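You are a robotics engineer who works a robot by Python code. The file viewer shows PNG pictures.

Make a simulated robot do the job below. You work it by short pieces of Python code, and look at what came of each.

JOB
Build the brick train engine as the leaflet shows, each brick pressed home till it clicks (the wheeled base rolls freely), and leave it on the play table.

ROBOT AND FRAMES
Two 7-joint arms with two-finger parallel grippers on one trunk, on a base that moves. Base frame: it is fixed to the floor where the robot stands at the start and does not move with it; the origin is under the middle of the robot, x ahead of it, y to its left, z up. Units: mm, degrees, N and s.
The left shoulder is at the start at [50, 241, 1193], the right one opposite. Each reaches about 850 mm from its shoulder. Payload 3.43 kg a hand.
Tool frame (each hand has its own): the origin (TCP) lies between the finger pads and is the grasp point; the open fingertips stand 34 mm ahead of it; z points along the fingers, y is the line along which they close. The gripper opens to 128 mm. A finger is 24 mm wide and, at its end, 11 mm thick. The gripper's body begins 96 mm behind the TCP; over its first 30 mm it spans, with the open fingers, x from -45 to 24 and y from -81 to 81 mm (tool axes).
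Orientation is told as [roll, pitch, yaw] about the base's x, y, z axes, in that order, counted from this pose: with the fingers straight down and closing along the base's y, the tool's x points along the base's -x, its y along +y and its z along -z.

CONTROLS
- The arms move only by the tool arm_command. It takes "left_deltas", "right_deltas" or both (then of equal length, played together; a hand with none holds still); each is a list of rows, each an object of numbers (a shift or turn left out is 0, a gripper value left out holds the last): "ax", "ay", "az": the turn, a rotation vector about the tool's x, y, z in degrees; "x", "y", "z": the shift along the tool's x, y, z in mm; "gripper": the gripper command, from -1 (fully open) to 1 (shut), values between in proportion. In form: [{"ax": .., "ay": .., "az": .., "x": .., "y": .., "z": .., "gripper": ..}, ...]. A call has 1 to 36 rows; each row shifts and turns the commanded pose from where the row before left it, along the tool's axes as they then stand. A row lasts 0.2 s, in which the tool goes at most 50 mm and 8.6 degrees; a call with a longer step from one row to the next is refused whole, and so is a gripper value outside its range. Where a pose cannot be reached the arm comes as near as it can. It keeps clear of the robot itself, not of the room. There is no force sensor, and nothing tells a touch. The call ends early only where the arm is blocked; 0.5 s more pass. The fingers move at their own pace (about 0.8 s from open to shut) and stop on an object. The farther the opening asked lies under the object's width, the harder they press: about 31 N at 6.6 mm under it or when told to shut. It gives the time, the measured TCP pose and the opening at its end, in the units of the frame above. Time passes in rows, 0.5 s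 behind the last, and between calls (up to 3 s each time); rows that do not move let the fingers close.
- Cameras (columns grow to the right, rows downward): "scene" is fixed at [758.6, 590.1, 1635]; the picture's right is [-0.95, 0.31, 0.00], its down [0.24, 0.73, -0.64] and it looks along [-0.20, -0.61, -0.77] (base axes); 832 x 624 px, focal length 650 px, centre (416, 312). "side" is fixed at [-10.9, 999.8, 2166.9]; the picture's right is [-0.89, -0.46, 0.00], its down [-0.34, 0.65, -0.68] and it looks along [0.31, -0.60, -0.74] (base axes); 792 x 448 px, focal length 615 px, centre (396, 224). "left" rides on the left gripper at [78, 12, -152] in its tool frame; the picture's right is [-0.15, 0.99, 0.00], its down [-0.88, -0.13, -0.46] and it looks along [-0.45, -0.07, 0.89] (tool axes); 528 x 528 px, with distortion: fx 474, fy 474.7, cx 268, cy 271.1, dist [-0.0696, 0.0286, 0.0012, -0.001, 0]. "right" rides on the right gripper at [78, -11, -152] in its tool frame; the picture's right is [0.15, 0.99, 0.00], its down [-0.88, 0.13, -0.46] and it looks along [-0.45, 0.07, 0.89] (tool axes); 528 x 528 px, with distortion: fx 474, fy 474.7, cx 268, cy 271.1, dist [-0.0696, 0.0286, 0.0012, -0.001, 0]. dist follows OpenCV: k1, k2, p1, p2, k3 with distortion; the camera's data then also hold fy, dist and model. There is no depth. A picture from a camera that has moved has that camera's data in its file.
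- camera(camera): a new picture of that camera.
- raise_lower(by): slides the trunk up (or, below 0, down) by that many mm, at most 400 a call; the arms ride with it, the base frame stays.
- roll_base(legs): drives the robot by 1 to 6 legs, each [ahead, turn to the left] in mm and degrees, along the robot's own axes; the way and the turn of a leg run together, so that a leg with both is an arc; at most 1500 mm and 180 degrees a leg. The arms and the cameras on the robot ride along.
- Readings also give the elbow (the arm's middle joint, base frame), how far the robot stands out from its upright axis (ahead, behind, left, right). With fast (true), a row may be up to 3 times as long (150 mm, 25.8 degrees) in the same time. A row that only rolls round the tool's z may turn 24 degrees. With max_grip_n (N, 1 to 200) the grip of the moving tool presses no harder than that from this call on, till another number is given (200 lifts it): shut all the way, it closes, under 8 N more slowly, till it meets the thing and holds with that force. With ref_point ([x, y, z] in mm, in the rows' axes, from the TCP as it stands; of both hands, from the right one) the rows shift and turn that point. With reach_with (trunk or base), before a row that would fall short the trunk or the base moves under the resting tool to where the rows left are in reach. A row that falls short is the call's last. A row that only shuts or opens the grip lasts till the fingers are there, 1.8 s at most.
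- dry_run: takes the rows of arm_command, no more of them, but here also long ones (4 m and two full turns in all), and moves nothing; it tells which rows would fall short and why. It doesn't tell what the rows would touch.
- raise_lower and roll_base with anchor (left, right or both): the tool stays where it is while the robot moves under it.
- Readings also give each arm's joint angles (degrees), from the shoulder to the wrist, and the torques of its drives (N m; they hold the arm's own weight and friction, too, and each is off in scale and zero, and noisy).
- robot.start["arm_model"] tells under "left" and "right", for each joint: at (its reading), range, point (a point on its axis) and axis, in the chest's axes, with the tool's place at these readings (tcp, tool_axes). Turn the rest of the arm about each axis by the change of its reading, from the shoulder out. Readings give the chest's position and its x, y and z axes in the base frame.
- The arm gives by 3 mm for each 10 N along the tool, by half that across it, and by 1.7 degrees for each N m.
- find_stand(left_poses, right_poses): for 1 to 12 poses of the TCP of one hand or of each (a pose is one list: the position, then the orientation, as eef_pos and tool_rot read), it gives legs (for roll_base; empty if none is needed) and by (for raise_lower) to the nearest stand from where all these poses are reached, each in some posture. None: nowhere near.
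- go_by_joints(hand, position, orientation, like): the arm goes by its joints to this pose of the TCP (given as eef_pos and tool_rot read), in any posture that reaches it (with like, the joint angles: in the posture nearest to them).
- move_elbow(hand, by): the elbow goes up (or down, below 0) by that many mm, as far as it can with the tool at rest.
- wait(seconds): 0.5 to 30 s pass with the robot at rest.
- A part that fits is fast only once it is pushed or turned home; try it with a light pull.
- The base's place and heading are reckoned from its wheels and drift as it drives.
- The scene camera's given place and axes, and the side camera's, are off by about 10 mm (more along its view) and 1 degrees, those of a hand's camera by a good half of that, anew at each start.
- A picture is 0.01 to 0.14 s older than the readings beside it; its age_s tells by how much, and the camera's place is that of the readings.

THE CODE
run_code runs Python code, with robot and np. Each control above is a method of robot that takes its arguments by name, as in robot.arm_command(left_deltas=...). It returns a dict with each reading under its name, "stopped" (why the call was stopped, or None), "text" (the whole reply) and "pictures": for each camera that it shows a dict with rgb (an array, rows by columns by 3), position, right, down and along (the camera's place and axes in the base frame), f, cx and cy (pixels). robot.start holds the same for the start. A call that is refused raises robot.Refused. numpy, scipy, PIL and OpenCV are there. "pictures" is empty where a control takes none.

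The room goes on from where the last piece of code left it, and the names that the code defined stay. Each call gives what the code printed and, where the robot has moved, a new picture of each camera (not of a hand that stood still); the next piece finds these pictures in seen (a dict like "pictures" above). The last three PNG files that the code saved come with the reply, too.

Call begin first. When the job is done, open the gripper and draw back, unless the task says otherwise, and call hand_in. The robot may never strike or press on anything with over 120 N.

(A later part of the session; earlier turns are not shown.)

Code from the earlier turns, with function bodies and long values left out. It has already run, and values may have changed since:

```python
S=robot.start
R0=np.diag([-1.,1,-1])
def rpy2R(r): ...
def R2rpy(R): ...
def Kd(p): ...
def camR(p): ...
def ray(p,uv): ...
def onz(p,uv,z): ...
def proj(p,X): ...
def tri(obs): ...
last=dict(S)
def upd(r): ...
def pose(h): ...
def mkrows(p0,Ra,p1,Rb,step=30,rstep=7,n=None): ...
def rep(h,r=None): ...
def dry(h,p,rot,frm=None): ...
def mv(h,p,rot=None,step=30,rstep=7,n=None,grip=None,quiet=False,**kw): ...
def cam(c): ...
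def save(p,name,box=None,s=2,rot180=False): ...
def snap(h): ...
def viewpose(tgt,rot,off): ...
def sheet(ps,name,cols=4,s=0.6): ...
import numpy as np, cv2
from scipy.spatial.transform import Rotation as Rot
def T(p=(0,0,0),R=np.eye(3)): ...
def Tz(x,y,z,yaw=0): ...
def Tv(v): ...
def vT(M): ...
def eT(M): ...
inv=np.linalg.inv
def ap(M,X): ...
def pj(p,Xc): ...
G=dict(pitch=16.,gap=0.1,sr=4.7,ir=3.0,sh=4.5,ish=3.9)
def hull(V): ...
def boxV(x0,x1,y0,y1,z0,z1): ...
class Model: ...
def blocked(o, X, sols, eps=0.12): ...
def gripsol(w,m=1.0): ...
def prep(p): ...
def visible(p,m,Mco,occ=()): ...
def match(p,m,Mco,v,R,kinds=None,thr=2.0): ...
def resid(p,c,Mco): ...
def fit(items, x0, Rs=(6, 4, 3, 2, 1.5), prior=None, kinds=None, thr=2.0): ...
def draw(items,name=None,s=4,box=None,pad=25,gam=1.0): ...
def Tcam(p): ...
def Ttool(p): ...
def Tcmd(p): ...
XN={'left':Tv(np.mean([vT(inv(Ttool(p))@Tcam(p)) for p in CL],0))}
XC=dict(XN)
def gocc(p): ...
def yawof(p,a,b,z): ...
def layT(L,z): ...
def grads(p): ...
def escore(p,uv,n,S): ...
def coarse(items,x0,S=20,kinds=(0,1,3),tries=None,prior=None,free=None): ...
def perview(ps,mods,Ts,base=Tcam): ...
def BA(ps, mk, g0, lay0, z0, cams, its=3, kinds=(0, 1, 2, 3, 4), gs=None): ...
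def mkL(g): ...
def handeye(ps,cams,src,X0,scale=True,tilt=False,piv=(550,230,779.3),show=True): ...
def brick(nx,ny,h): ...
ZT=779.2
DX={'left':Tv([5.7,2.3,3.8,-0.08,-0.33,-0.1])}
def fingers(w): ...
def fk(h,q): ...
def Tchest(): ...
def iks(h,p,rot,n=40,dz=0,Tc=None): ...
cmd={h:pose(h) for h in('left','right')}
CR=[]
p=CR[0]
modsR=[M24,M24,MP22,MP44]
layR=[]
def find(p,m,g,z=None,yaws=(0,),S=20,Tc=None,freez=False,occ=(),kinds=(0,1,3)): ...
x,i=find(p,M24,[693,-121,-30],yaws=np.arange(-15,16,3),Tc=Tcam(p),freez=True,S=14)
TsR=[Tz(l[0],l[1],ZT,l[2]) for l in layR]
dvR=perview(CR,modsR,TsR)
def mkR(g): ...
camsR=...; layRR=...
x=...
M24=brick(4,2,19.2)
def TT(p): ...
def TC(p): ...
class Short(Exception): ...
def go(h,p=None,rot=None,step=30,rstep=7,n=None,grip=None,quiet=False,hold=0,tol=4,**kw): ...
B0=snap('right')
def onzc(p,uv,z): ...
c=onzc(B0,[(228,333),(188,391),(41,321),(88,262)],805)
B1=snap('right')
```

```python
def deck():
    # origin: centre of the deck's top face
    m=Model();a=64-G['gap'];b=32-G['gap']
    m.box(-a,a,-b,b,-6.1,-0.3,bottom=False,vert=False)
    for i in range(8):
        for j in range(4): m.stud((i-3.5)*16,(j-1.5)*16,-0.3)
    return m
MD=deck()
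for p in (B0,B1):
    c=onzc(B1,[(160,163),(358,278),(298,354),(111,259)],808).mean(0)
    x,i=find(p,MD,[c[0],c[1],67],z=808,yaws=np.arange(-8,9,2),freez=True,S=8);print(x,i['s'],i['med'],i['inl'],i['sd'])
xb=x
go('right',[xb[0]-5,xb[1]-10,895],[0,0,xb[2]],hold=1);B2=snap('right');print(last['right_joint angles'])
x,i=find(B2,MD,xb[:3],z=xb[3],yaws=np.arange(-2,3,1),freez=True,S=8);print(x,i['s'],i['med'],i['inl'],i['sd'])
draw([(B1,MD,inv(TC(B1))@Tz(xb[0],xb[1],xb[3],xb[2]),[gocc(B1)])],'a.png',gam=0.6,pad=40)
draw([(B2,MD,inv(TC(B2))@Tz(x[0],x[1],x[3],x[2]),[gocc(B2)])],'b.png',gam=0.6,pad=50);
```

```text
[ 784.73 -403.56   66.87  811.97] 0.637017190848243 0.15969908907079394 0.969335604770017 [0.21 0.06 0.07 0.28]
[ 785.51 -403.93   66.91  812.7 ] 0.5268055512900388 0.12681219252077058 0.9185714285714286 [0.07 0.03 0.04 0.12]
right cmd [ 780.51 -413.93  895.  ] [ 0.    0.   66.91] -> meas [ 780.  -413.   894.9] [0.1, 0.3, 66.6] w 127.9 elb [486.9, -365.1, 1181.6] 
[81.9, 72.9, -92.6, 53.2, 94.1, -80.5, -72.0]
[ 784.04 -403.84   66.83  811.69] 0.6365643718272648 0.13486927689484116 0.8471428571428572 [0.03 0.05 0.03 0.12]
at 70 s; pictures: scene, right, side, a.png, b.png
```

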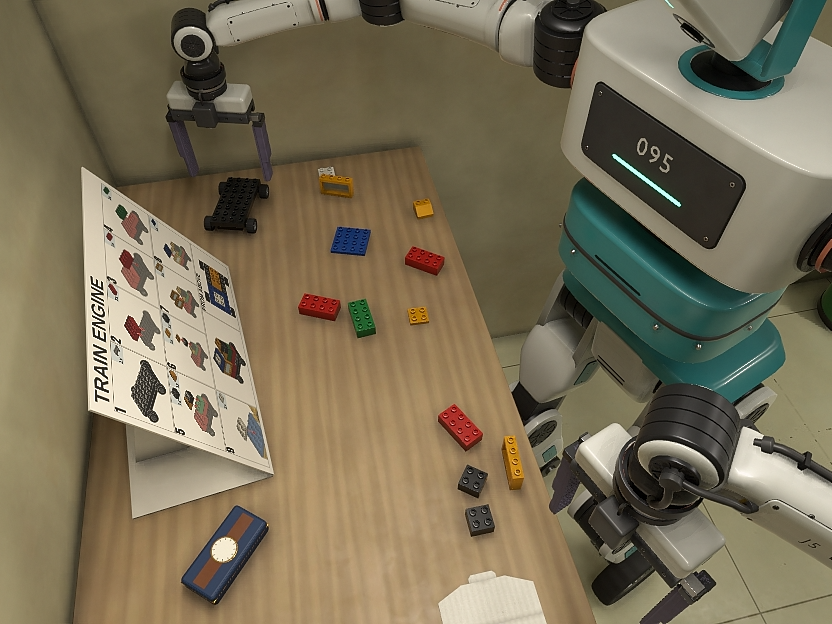

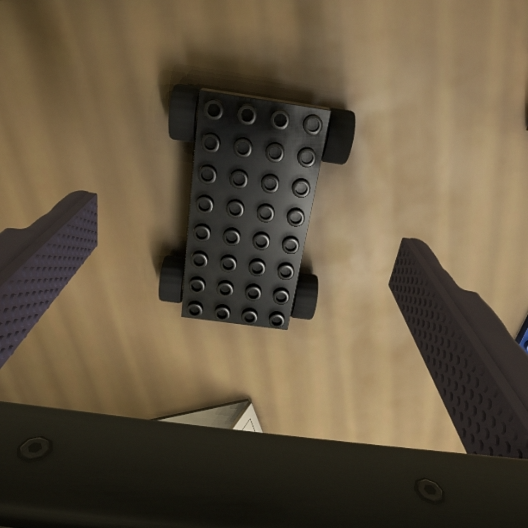

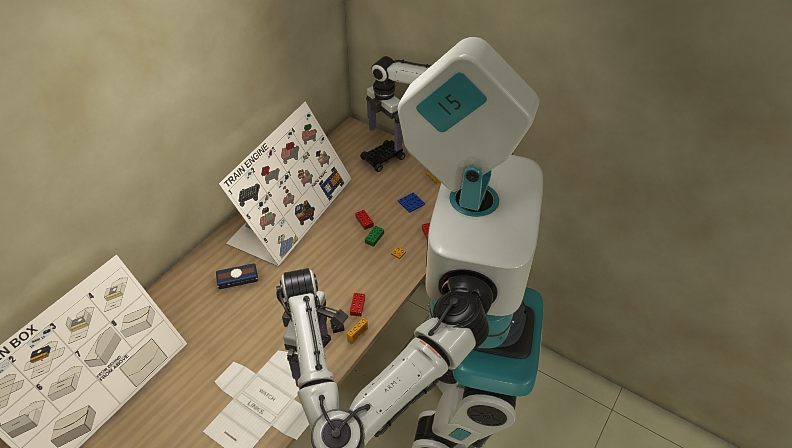

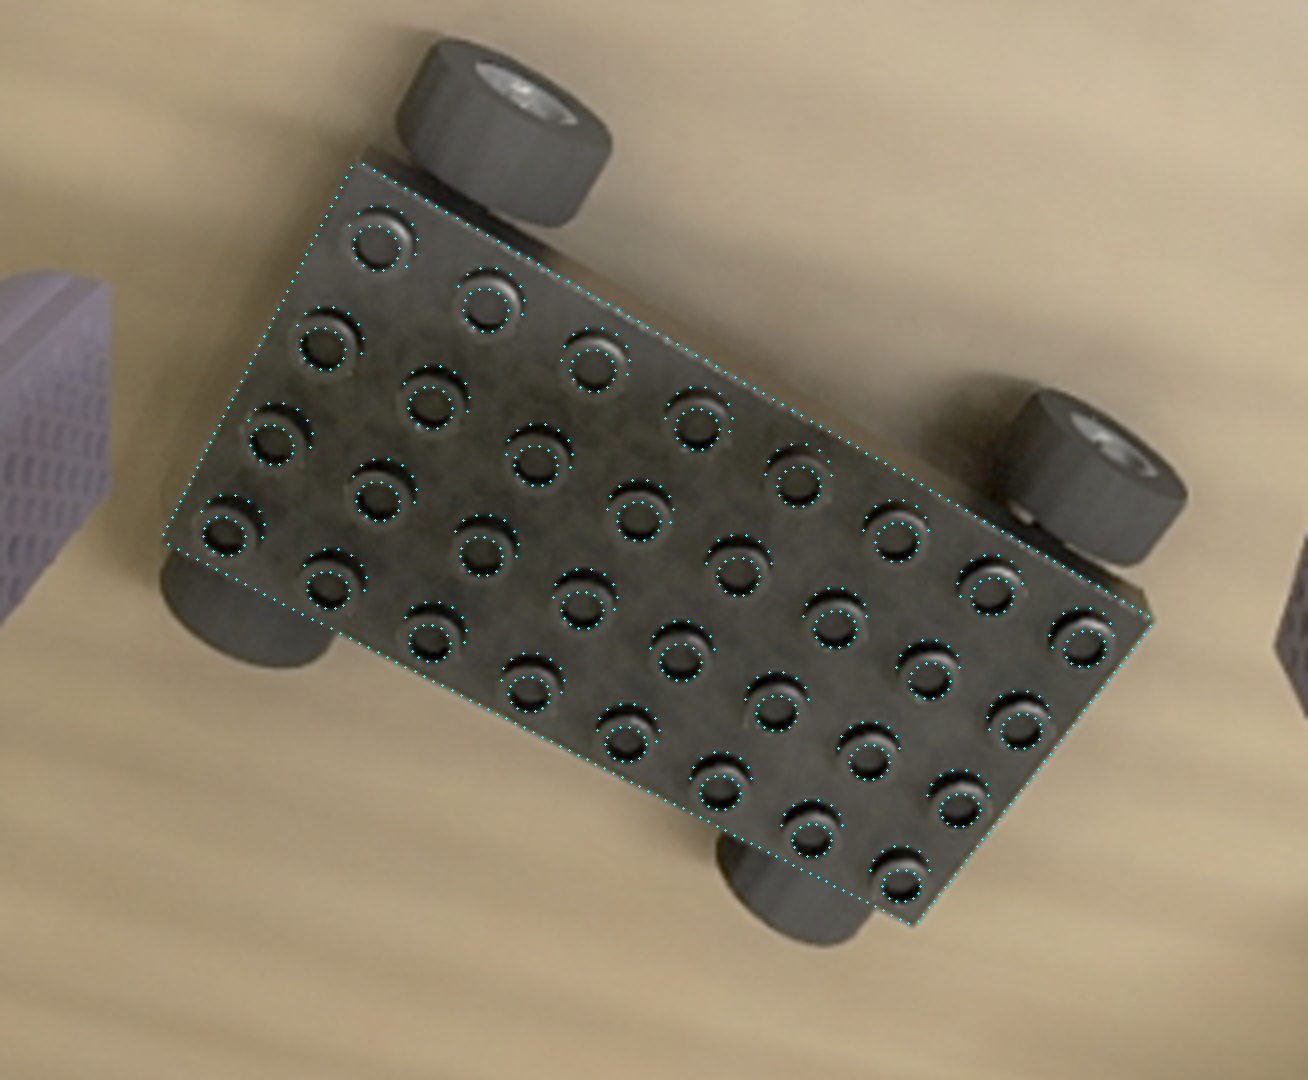

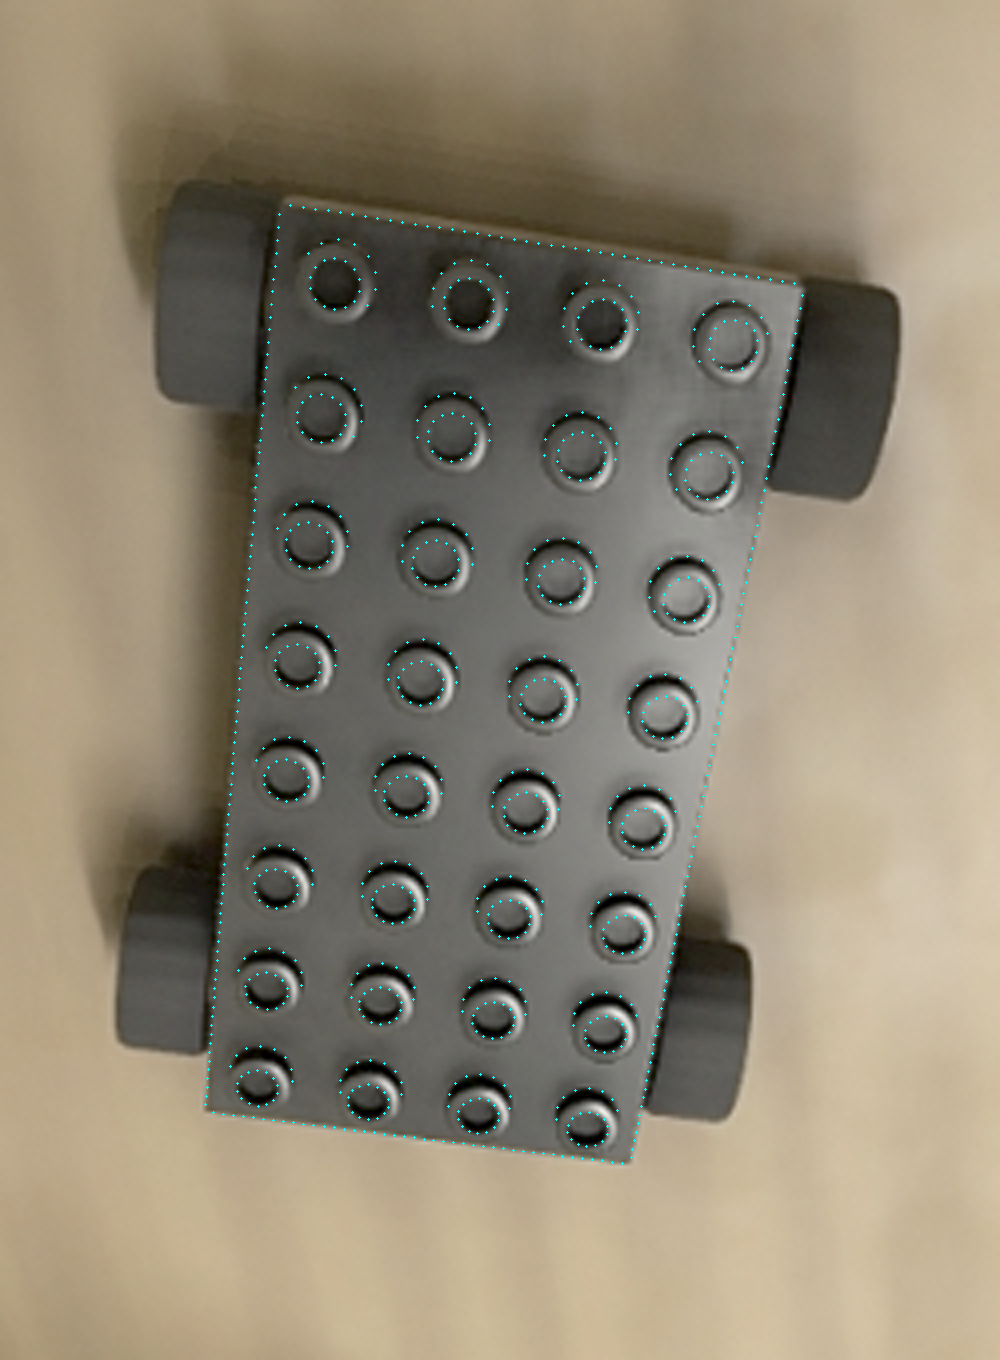

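```python
Tb=Tz(xb[0],xb[1],xb[3],xb[2])
print(ap(inv(Tb),onzc(B1,[(201,146),(346,235)],ZT+14.5)))
xg=(x+xb)/2
def gw(w): return float(np.clip(1-2*w/128,-1,1))
def grip(h,w,hold=0,**kw):
    r=upd(robot.arm_command(**{h+'_deltas':[dict(gripper=gw(w))]+[dict(x=0.)]*hold},**kw));return last[h+'_width']
print(grip('right',88))
go('right',[xg[0],xg[1],855],[0,0,xg[2]],hold=1);B3=snap('right')
x3,i=find(B3,MD,xb[:3],z=xb[3],freez=True,S=8);print(x3,i['s'],i['inl'],'in tool',eT(inv(TT(B3))@Tz(x3[0],x3[1],x3[3],x3[2])))
```

```text
[[-49.03  45.84 -19.  ]
 [ 48.98  44.59 -19.  ]]
88.1
right cmd [ 784.77 -403.89  855.  ] [ 0.    0.   66.87] -> meas [ 783.  -403.8  854.5] [0.2, 0.3, 66.5] w 88.1 elb [496.3, -355.8, 1171.8] 
[ 784.96 -404.19   66.91  812.77] 0.6955798088293843 0.8414285714285714 in tool [ -0.97  -1.58  41.88 179.86   0.37 179.62]
at 71 s; pictures: scene, right, side
```

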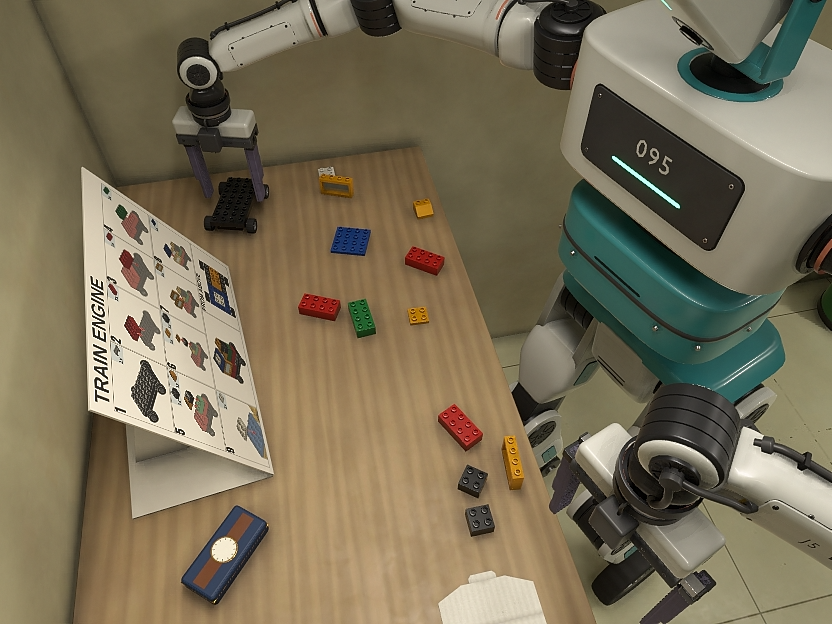

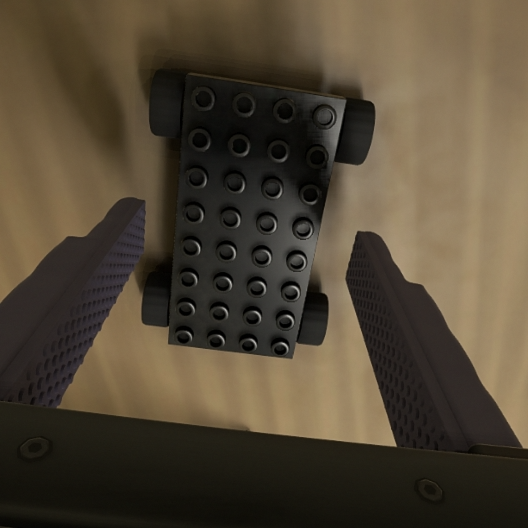

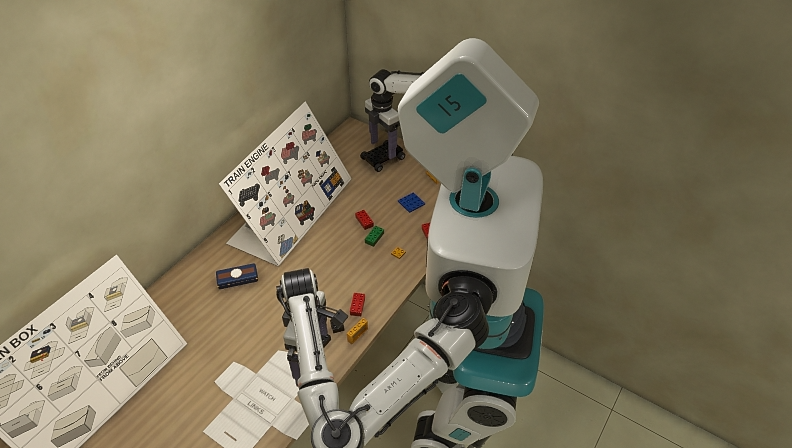

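```python
go('right',[xg[0]+1.6,xg[1]-0.3,826],[0,0,xg[2]+0.3],step=12)
print(grip('right',0,hold=1))
go('right',cmd['right'][0]+[0,0,70],step=15)
print(last['right_width'])
```

```text
right cmd [ 786.37 -404.19  826.  ] [ 0.    0.   67.17] -> meas [ 784.5 -403.   824.8] [0.2, 0.3, 66.5] w 88.1 elb [506.7, -347.6, 1158.5] 
62.7
right cmd [ 786.37 -404.19  896.  ] [ 0.    0.   67.17] -> meas [ 786.2 -403.4  894.3] [0.1, 0.3, 66.9] w 62.7 elb [492.3, -362.8, 1181.0] 
62.7
at 75 s; pictures: scene, right, side
```

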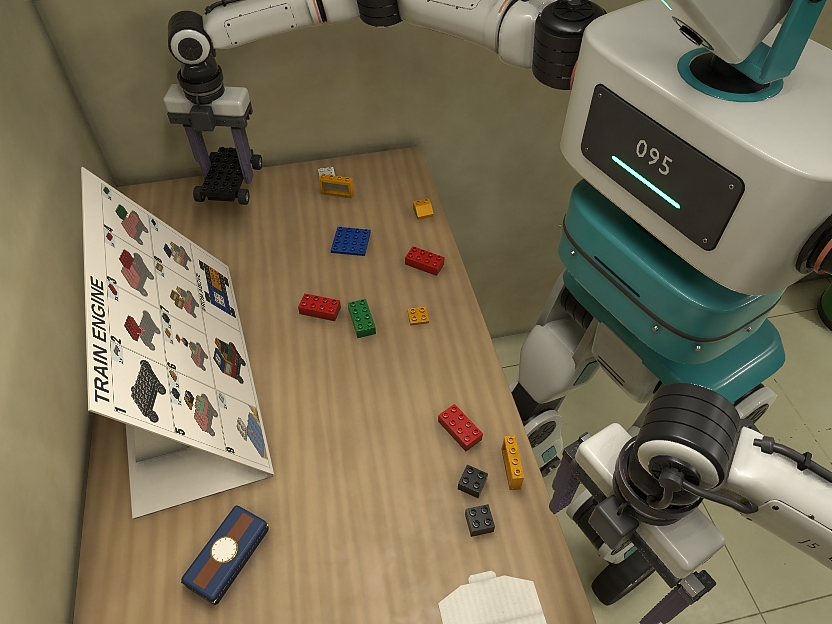

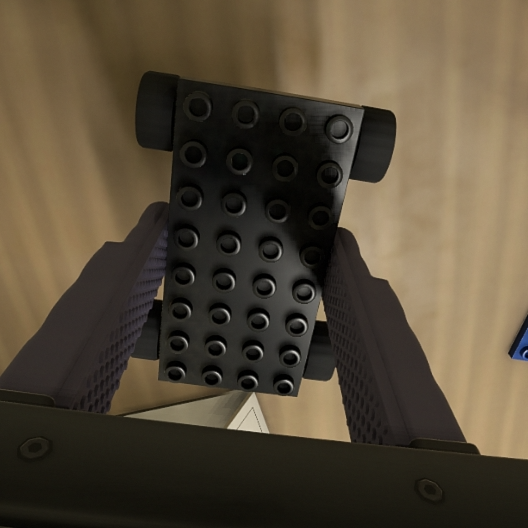

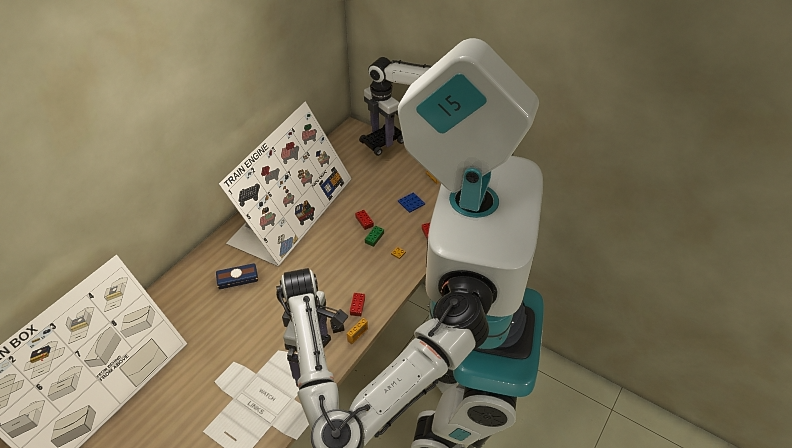

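```python
FL=T((0,0,0),R0)   # brick frame seen in tool frame when upright (x of brick = -x of tool)
def inhand(p,m,M0,S=10,sig=(3,3,3,2,2,2),kinds=(0,1,2,3,4),tries=None):
    Xi=inv(XC[p['hand']]);its=[(p,m,lambda x:Xi@M0@Tv(x),[gocc(p)])];pr=lambda x:x/np.array(sig)*0.5
    x,s=coarse(its,np.zeros(6),S=S,prior=pr,free=[0,1],tries=tries)
    x,i=fit(its,x,Rs=(4,3,2,1.5,1.5),prior=pr,kinds=list(kinds));i['s']=s
    return M0@Tv(x),i
def hp(M): return eT(inv(FL)@M)   # pose in 'upright tool' frame: x ahead, y left, z up
go('right',[700,-330,900],[0,0,45],step=25)
go('right',[615,65,880],[0,0,0],step=30,hold=1)
p=snap('right');Mh,i=inhand(p,MD,T((0,0,13),R0));print(hp(Mh),i['s'],i['inl'],i['sd'])
print(eT(TT(p)@Mh))
```

```text
right cmd [ 700. -330.  900.] [ 0.  0. 45.] -> meas [ 700.  -329.4  900.8] [0.2, 0.3, 44.7] w 62.7 elb [412.0, -401.9, 1190.4] 
right cmd [615.  65. 880.] [0. 0. 0.] -> meas [616.4  66.3 877.1] [0.1, 0.3, 0.0] w 62.7 elb [595.9, -229.9, 1166.1] 
[  0.24  -0.4  -13.2   -0.11  -0.33  -0.02] 0.6573352414439249 0.8191721132897604 [0.04 0.02 0.09 0.13 0.07 0.03]
[617.85  65.74 863.61  -0.01  -0.    -0.06]
at 80 s; pictures: scene, right, side
```

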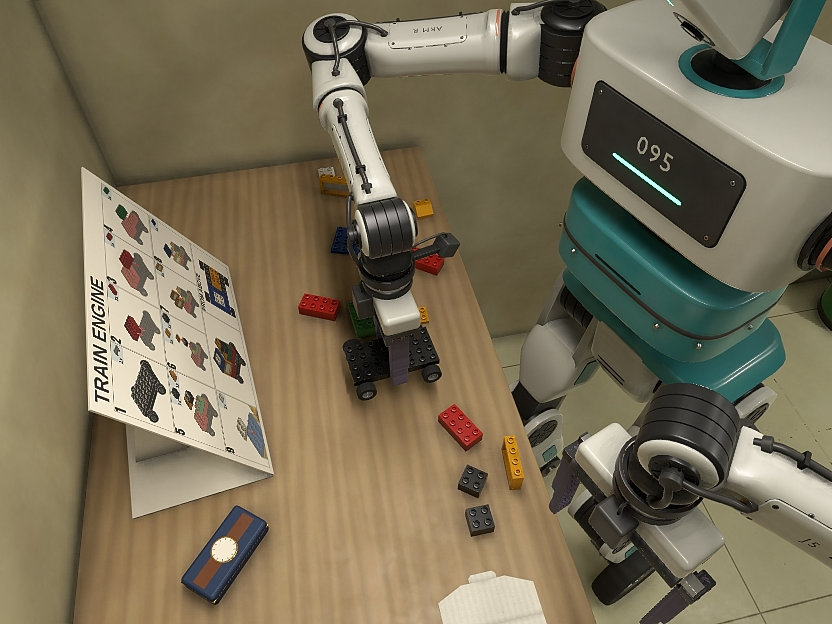

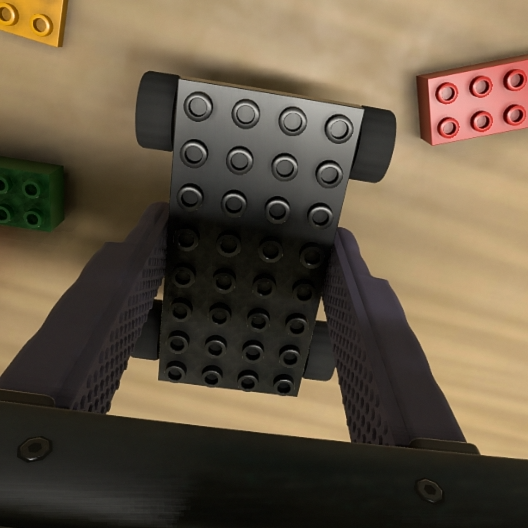

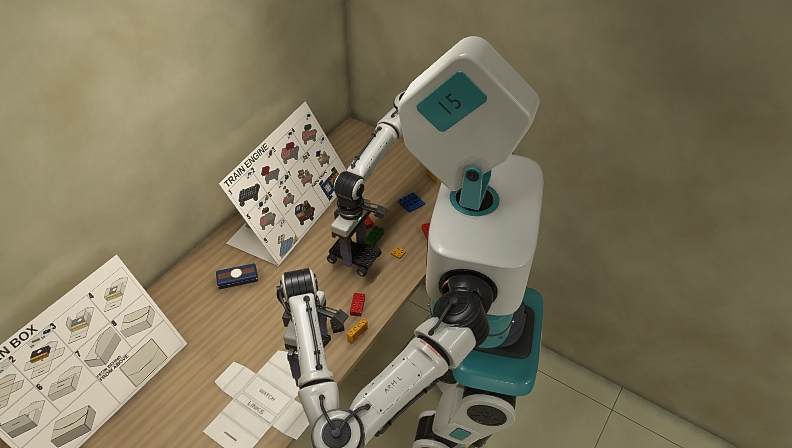

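```python
def jac(h):
    q=np.array(last[h+'_joint angles']);M=Tchest()@fk(h,q)[0];J=[]
    for i in range(7):
        d=np.zeros(7);d[i]=0.01;M2=Tchest()@fk(h,q+d)[0]
        J.append(np.r_[(M2[:3,3]-M[:3,3])/1000,Rot.from_matrix(M2[:3,:3]@M[:3,:3].T).as_rotvec()]/np.radians(0.01))
    return np.array(J).T
def force(h,t0):
    return -np.linalg.lstsq(jac(h)[:3].T,np.array(last[h+'_joint torques'])-t0,rcond=None)[0]
go('right',[615,65,836],step=15,hold=1);t0=np.array(last['right_joint torques'])
for z in (831,829,827.5,826):
    go('right',[615,65,z],hold=1,quiet=True);p=snap('right')
    print(z,eT(TT(p))[:3],last['right_eef_pos'],force('right',t0),last['chest position'])
go('right',[615,65,827.5],hold=1,quiet=True)
print(grip('right',68),grip('right',90))
go('right',[615,65,890],step=15,hold=1)
p=snap('right');xb,i=find(p,MD,[617,65,0],z=812,freez=True,S=12);print(xb,i['s'],i['inl'])
```

```text
right cmd [615.  65. 836.] [0. 0. 0.] -> meas [617.2  64.5 834.7] [0.1, 0.3, 0.0] w 62.7 elb [594.2, -226.2, 1144.5] 
831 [617.18  64.45 830.5 ] [616.4, 64.5, 831.1] [ 0.87  0.44 -0.32] [202.9, 111.0, 1197.7]
829 [616.62  64.32 828.01] [616.0, 64.1, 827.4] [ 1.01  1.17 -1.21] [202.9, 111.0, 1197.7]
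827.5 [618.14  65.51 826.84] [618.2, 65.2, 827.2] [ 0.86  1.19 -1.13] [202.9, 111.1, 1197.7]
right cmd [615.  65. 826.] [0. 0. 0.] -> meas [618.7  66.4 825.1] [-0.1, 0.3, -0.2] w 62.7 elb [592.0, -223.1, 1136.8] 
826 [618.46  66.46 825.29] [618.7, 66.4, 825.1] [0.4  0.52 1.41] [202.5, 111.0, 1197.8]
67.6 89.7
right cmd [615.  65. 890.] [0. 0. 0.] -> meas [617.8  65.2 888.4] [-0.2, 0.4, -0.4] w 89.7 elb [596.7, -232.1, 1164.7] 
[617.88  65.18  -0.43 811.66] 0.6172264234205714 0.8528571428571429
at 87 s; pictures: scene, right, side
```

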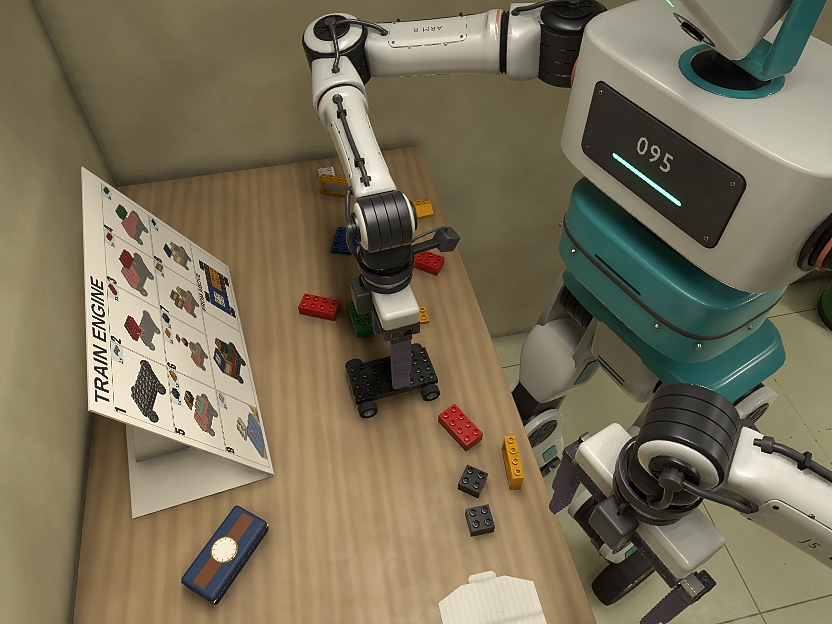

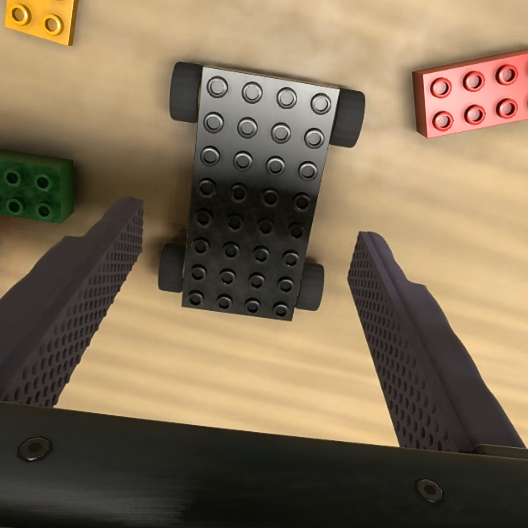

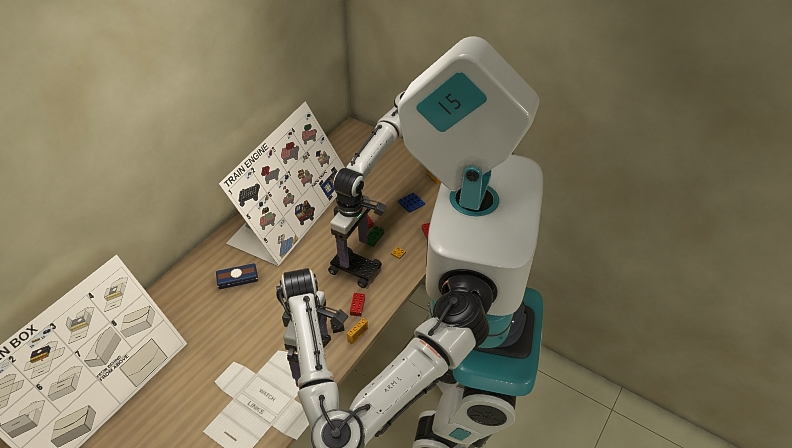

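```python
ZD=812.0
base=Tz(xb[0],xb[1],ZD,xb[2])
go('right',[600,-60,900],[0,0,0])
go('right',[545,-240,910],[0,0,0],hold=1,grip=-1);V1=snap('right');print(last['right_joint angles'])
```

```text
right cmd [600. -60. 900.] [0. 0. 0.] -> meas [601.  -58.9 900. ] [0.1, 0.4, -0.3] w 89.7 elb [514.6, -343.9, 1182.1] 
right cmd [ 545. -240.  910.] [0. 0. 0.] -> meas [ 546.4 -238.6  910.9] [-0.2, 0.2, -0.2] w 127.8 elb [314.3, -420.2, 1202.3] 
[83.0, 107.4, -95.3, 134.5, 83.1, -80.3, 42.4]
at 91 s; pictures: scene, right, side
```

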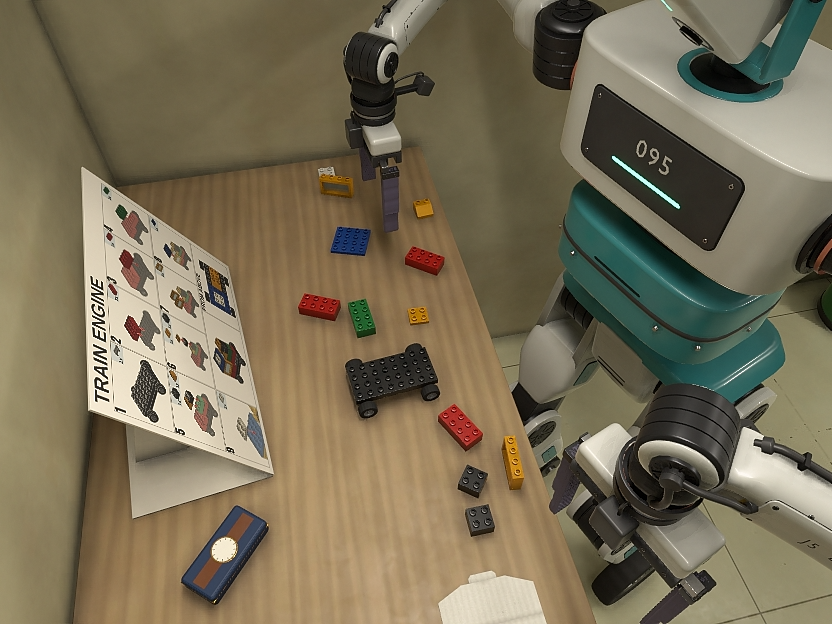

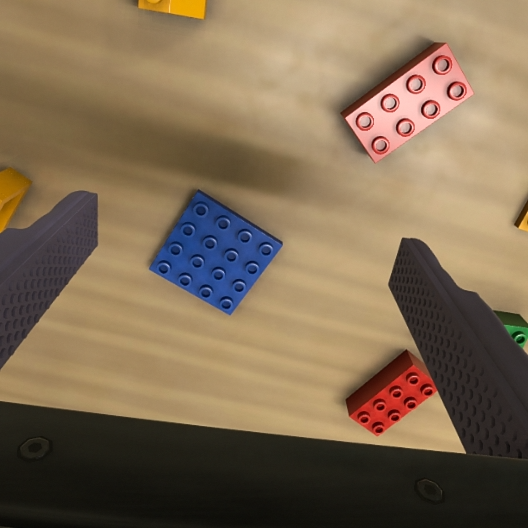

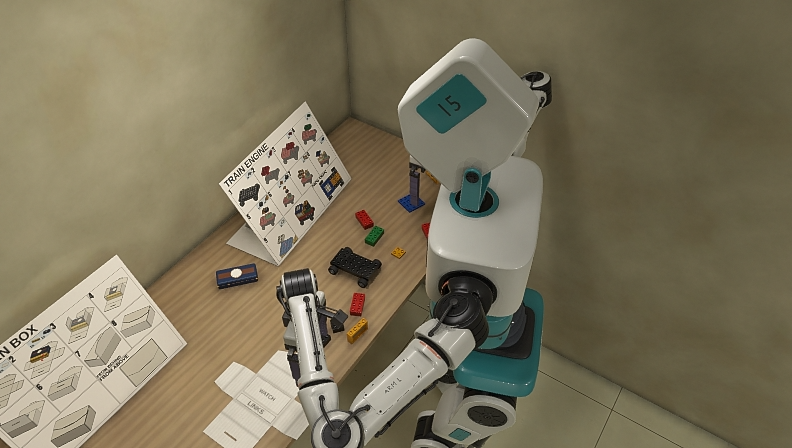

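```python
g=onzc(V1,(410,104),ZT+19)
xr,i=find(V1,M24,[g[0],g[1],125],yaws=np.arange(-20,21,3),freez=True,S=12);print(xr,i['s'],i['inl'])
for z in (870,818):
    dry('right',[xr[0],xr[1],z],[0,0,xr[2]-90],frm=cmd['right'])
```

```text
[ 487.64 -161.57  135.95  777.65] 0.7006596176483442 0.8154362416107382
right hand would fall short: row 5, 6 (row 5: joint 4 at its end (1 is at the shoulder); short by 18.0 mm and 8.0 degrees; the last pose is in reach with the trunk moved by -250.0 mm; with reach_with the robot looks for a place from which the rows are in reach)
every row is in reach
at 91 s; pictures: scene, side
```

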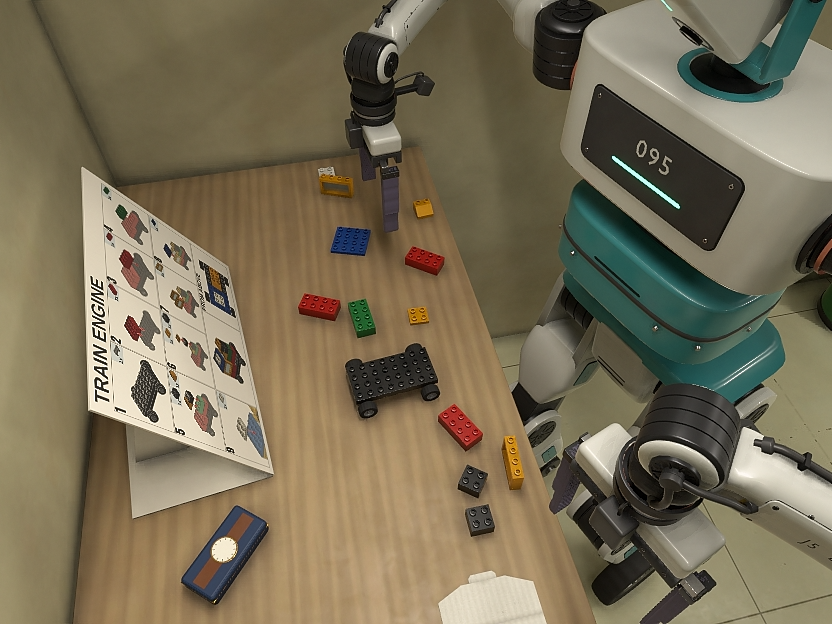

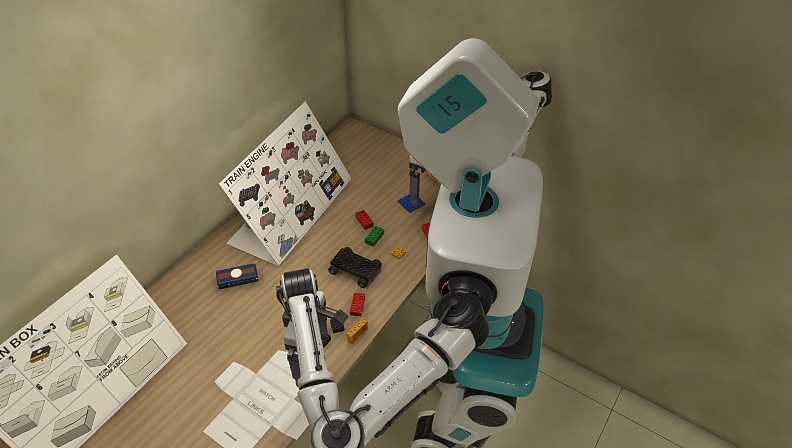

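```python
def trunk(by):
    r=upd(robot.raise_lower(by=by))
    for h in('left','right'): cmd[h]=(cmd[h][0]+[0,0,by],cmd[h][1])
    print(last['chest position'],last['left_eef_pos'],last['right_eef_pos'],last['trunk travel left (down, up)'])
trunk(28)
def wrap(a,m=360): return (a+m/2)%m-m/2
def look(h,m,g,z=None,sym=180,show=None,**kw):
    p=snap(h);x,i=find(p,m,g[:3],z=z,**kw)
    print('seen',x,'score %.2f inl %.2f'%(i['s'],i['inl']))
    if show: draw([(p,m,inv(TC(p))@Tz(x[0],x[1],x[3],x[2]),[gocc(p)])],show)
    return p,x,i
def servo(h,p,Tw,Tdes,rp=True):
    # new commanded pose so that the measured tool TT(p) comes to Tdes
    C=T(*cmd[h]);A=TT(p)
    dR=Tdes[:3,:3]@A[:3,:3].T
    return cmd[h][0]+Tdes[:3,3]-A[:3,3],dR@cmd[h][1]
go('right',[520,-170,870],[0,0,46],grip=gw(84))
go('right',[xr[0],xr[1],848],[0,0,xr[2]-90],step=15,hold=1)
p,xr,i=look('right',M24,xr,freez=True,show='a.png',S=12);print(eT(TT(p)),last['right_joint angles'])
```

```text
[201.9, 110.4, 1226.0] [498.5, 444.3, 1005.2] [545.5, -236.8, 938.6] [-396.0, 5.0]
right cmd [ 520. -170.  870.] [ 0.  0. 46.] -> meas [ 521.2 -168.3  871. ] [-0.4, 0.4, 46.0] w 84.2 elb [389.6, -411.0, 1217.3] 
right cmd [ 487.64 -161.57  848.  ] [ 0.    0.   45.95] -> meas [ 489.6 -160.   849.5] [-0.3, 0.4, 45.7] w 84.2 elb [393.1, -409.4, 1214.4] 
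seen [ 488.29 -162.02  135.93  780.07] score 0.69 inl 0.92
[ 489.92 -159.37  848.85 -179.71   -0.37 -134.2 ] [69.3, 92.2, -110.0, 142.9, 55.8, -66.6, 26.7]
at 95 s; pictures: scene, right, left, side, a.png
```

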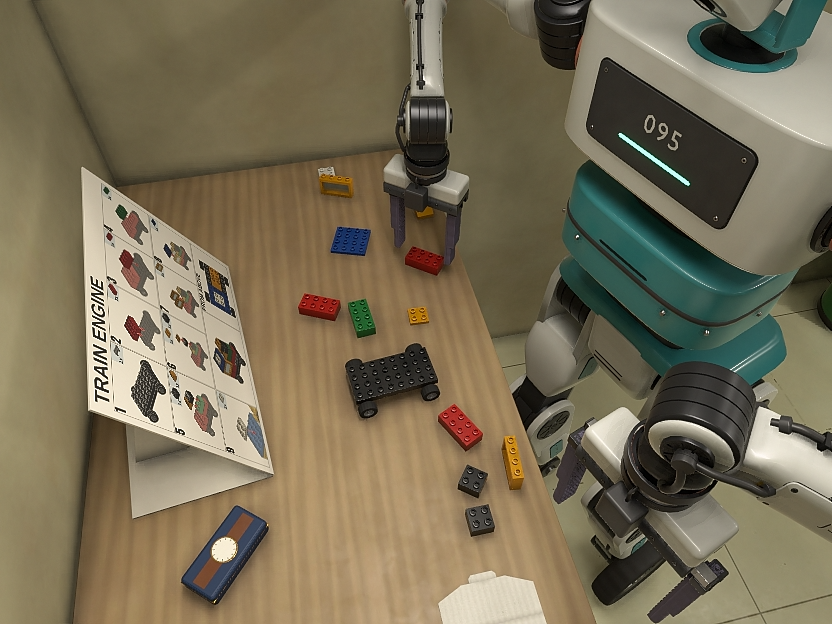

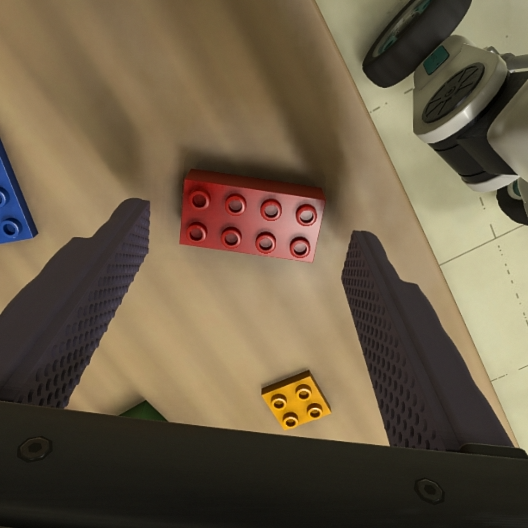

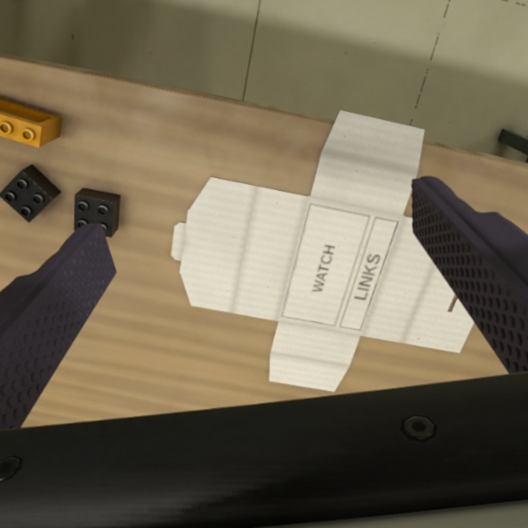

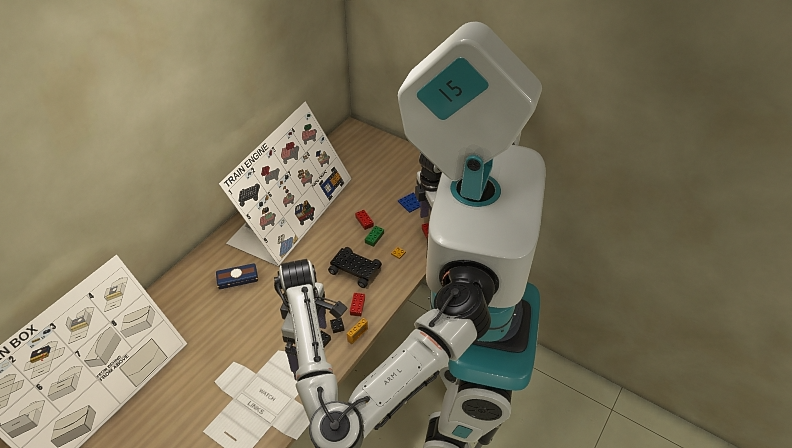

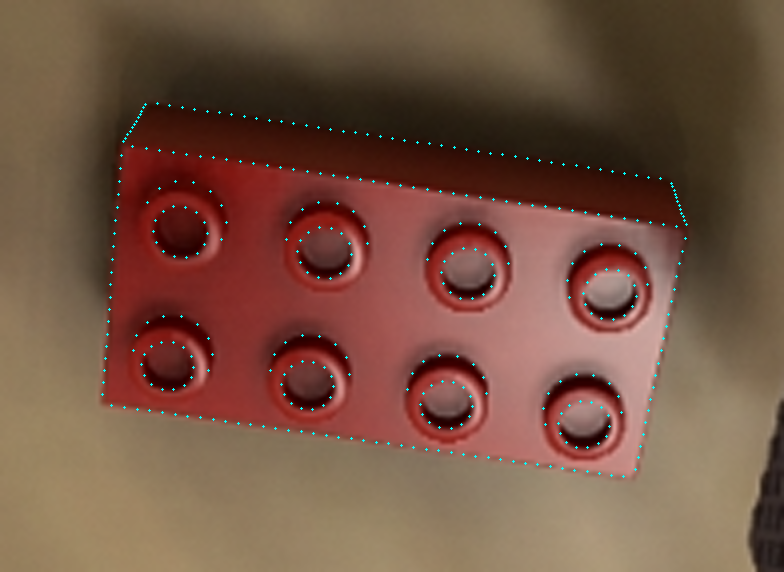

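```python
M42=brick(2,4,19.2)
def Tdes(x,y,z,yaw): return T((x,y,z),rpy2R([0,0,yaw]))
def graspat(h,p,x,yaw,tip,w=0,**kw):
    pos,R=servo(h,p,None,Tdes(x[0],x[1],x[3]+tip+34,yaw))
    go(h,pos,R,step=10,hold=1)
    print('width',grip(h,w,hold=1,**kw))
graspat('right',p,xr,xr[2]-90,4)
go('right',cmd['right'][0]+[0,0,25],step=12)
go('right',[560,-110,880],[0,0,20])
go('right',[570,65,880],[0,0,0],hold=1)
p=snap('right');Mh,i=inhand(p,M42,T((0,0,38),R0));print(hp(Mh),i['s'],i['inl'],i['sd'])
draw([(p,M42,inv(XC['right'])@Mh,[gocc(p)])],'a.png');
```

```text
right cmd [ 486.01 -164.22  817.22] [ 0.28 -0.37 46.08] -> meas [ 487.1 -161.7  818.5] [-0.1, 0.0, 45.7] w 84.2 elb [402.9, -407.0, 1209.4] 
width 63.0
right cmd [ 486.01 -164.22  842.22] [ 0.28 -0.37 46.08] -> meas [ 486.1 -162.3  842.1] [0.3, 0.2, 45.8] w 63.0 elb [390.3, -411.5, 1217.9] 
right cmd [ 560. -110.  880.] [ 0.  0. 20.] -> meas [ 561.3 -108.4  881.4] [-0.1, 0.0, 19.6] w 63.0 elb [463.3, -377.5, 1203.3] 
right cmd [570.  65. 880.] [0. 0. 0.] -> meas [572.8  64.8 878.1] [-0.3, 0.1, -0.3] w 63.0 elb [593.0, -228.6, 1169.1] 
[  0.44  -0.56 -37.4   -0.58   0.48  -0.21] 0.7875523008909571 0.9064327485380117 [0.11 0.1  0.22 0.31 0.17 0.15]
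at 101 s; pictures: scene, right, side, a.png
```

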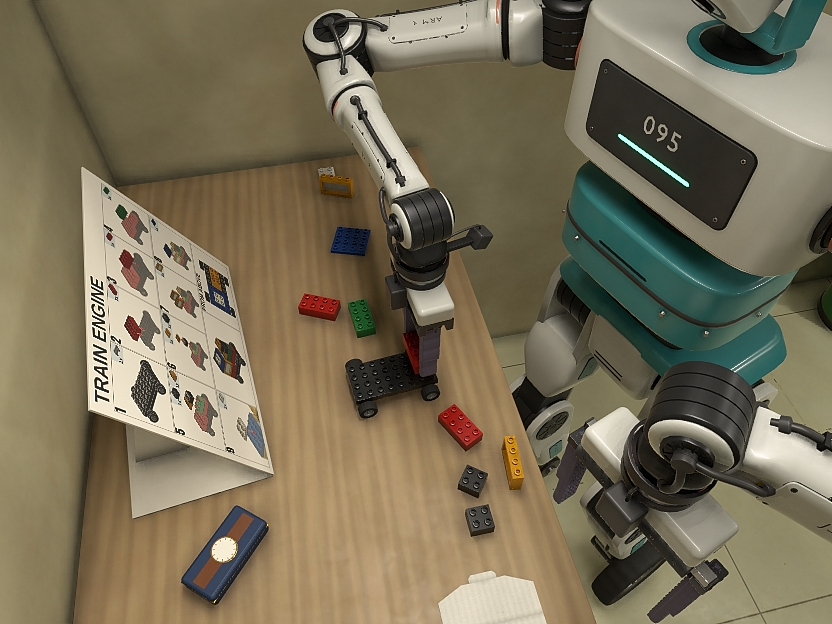

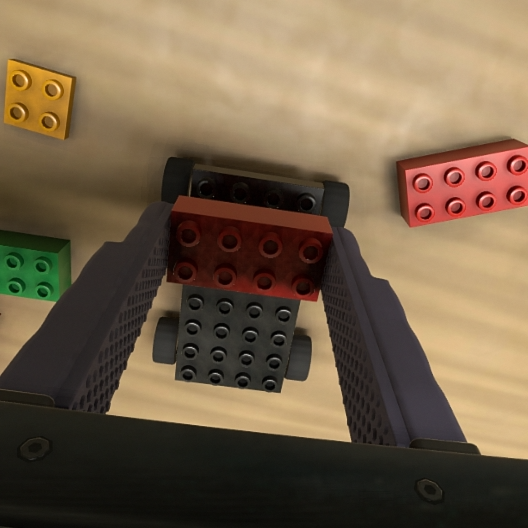

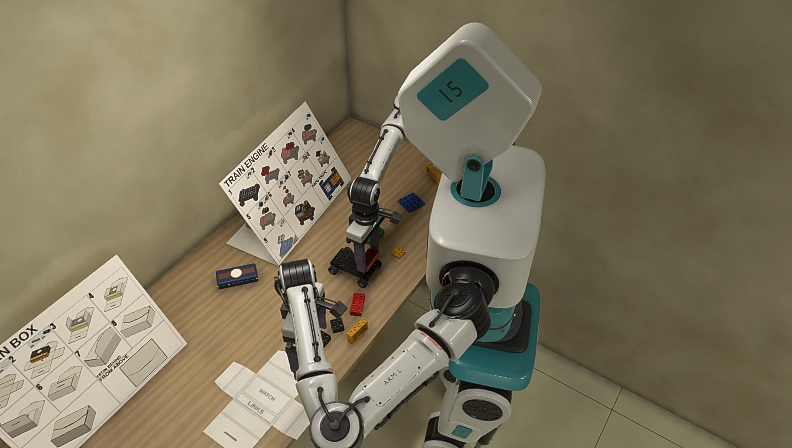

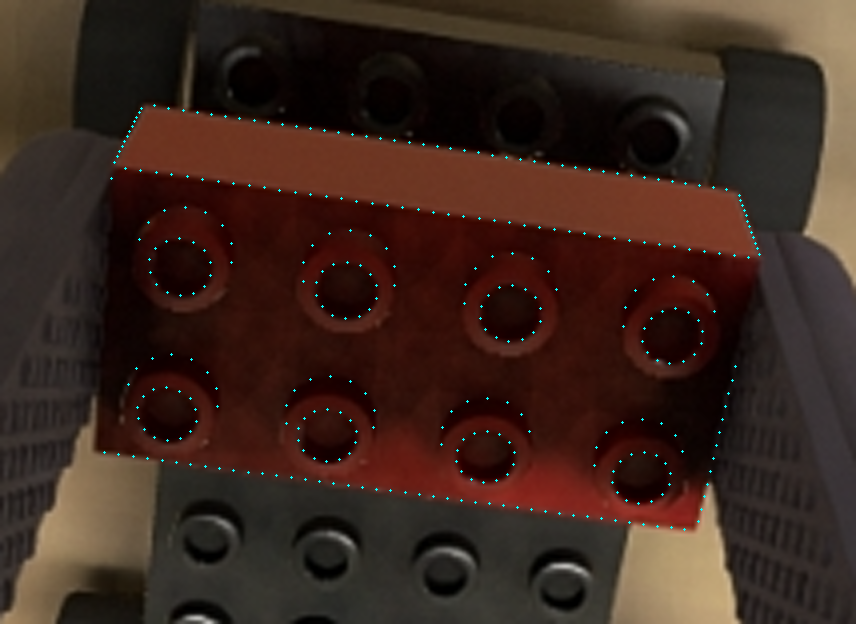

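```python
built=[]   # (name, model, pose in deck frame)
def scene():
    m=Model();m.merge(MD,np.eye(4))
    for n,b,M in built: m.merge(b,M)
    # drop edge points that lie inside or on hidden joints
    ins=np.zeros(len(m.X),bool)
    for n,b,M in built:
        H=b.sol[0]@inv(M);ins|=((m.X+[0,0,0.45])@H[:,:3].T+H[:,3]).max(1)<-0.3
    m.X,m.t,m.k=m.X[~ins],m.t[~ins],m.k[~ins]
    # hidden stud solids are not needed
    keep=[]
    for H in m.sol: keep.append(H)
    m.sol=keep;return m
SC=scene()
def fitbase(p,occ=(),S=8,yaws=(0,),sig=(30,30,1.0,0.25,0.25,10),base0=None,kinds=(0,1,2,3,4)):
    Ci=inv(TC(p));b0=base if base0 is None else base0
    its=[(p,SC,lambda x:Ci@b0@Tv(x),[gocc(p)]+list(occ))];pr=lambda x:x/np.array(sig)*0.6
    x,s=coarse(its,np.zeros(6),S=S,prior=pr,free=[0,1],tries=[np.array([0,0,0,0,0,a]) for a in yaws])
    x,i=fit(its,x,Rs=(4,3,2,1.5,1.5),prior=pr,kinds=list(kinds));i['s']=s
    return b0@Tv(x),i
def setbase(B):
    global base
    e=eT(B);base=Tz(e[0],e[1],ZD,e[5])
def measure(h,m,tgt,refit=True,show=None,S=8,sig=(2,2,1.5,0.4,1,0.4)):
    global Mh
    p=snap(h);Xi=inv(XC[h])
    if refit: M,ih=inhand(p,m,Mh,S=6,sig=sig)
    else: M,ih=Mh,dict(inl=0)
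    B,ib=fitbase(p,occ=[(m.sol,Xi@M)],S=S)
    if ib['s']>0.4: setbase(B)
    E=inv(B@tgt)@TT(p)@M
    print('err',eT(E),'| hand',hp(M),'%.2f'%ih['inl'],'| base',eT(B),'%.2f %.2f'%(ib['s'],ib['inl']))
    if show: draw([(p,m,Xi@M,[gocc(p)]),(p,SC,inv(TC(p))@B,[gocc(p),(m.sol,Xi@M)])],show,gam=0.7)
    return dict(p=p,M=M,B=B,E=E,tgt=tgt)
def aim(h,ms,dz,rot=True,**kw):
    # put the held part dz above its seat
    Td=ms['B']@ms['tgt']@Tz(0,0,dz)@inv(ms['M'])
    if not rot:
        A=TT(ms['p']);d=(ms['B']@ms['tgt']@Tz(0,0,dz))[:3,3]-(A@ms['M'])[:3,3]
        return go(h,cmd[h][0]+d,None,step=6,hold=1,quiet=True,**kw)
    pos,R=servo(h,ms['p'],None,Td)
    return go(h,pos,R,step=6,hold=1,quiet=True,**kw)
dry('left',[590,230,900],[0,-55,-90],frm=cmd['left'])
tg=Tz(-48,0,0)
Mh=T((0.44*-1,-0.5,37.4),R0)
ms=measure('right',M42,tg,show='a.png')
```

```text
every row is in reach
err [ 3.59 -1.19 29.1  -0.56  0.75 -0.03] | hand [  0.48  -0.51 -37.51  -0.35   0.5   -0.12] 0.89 | base [618.26  65.28 811.87  -0.01  -0.13  -0.4 ] 0.69 0.91
at 101 s; pictures: scene, side, a.png
```

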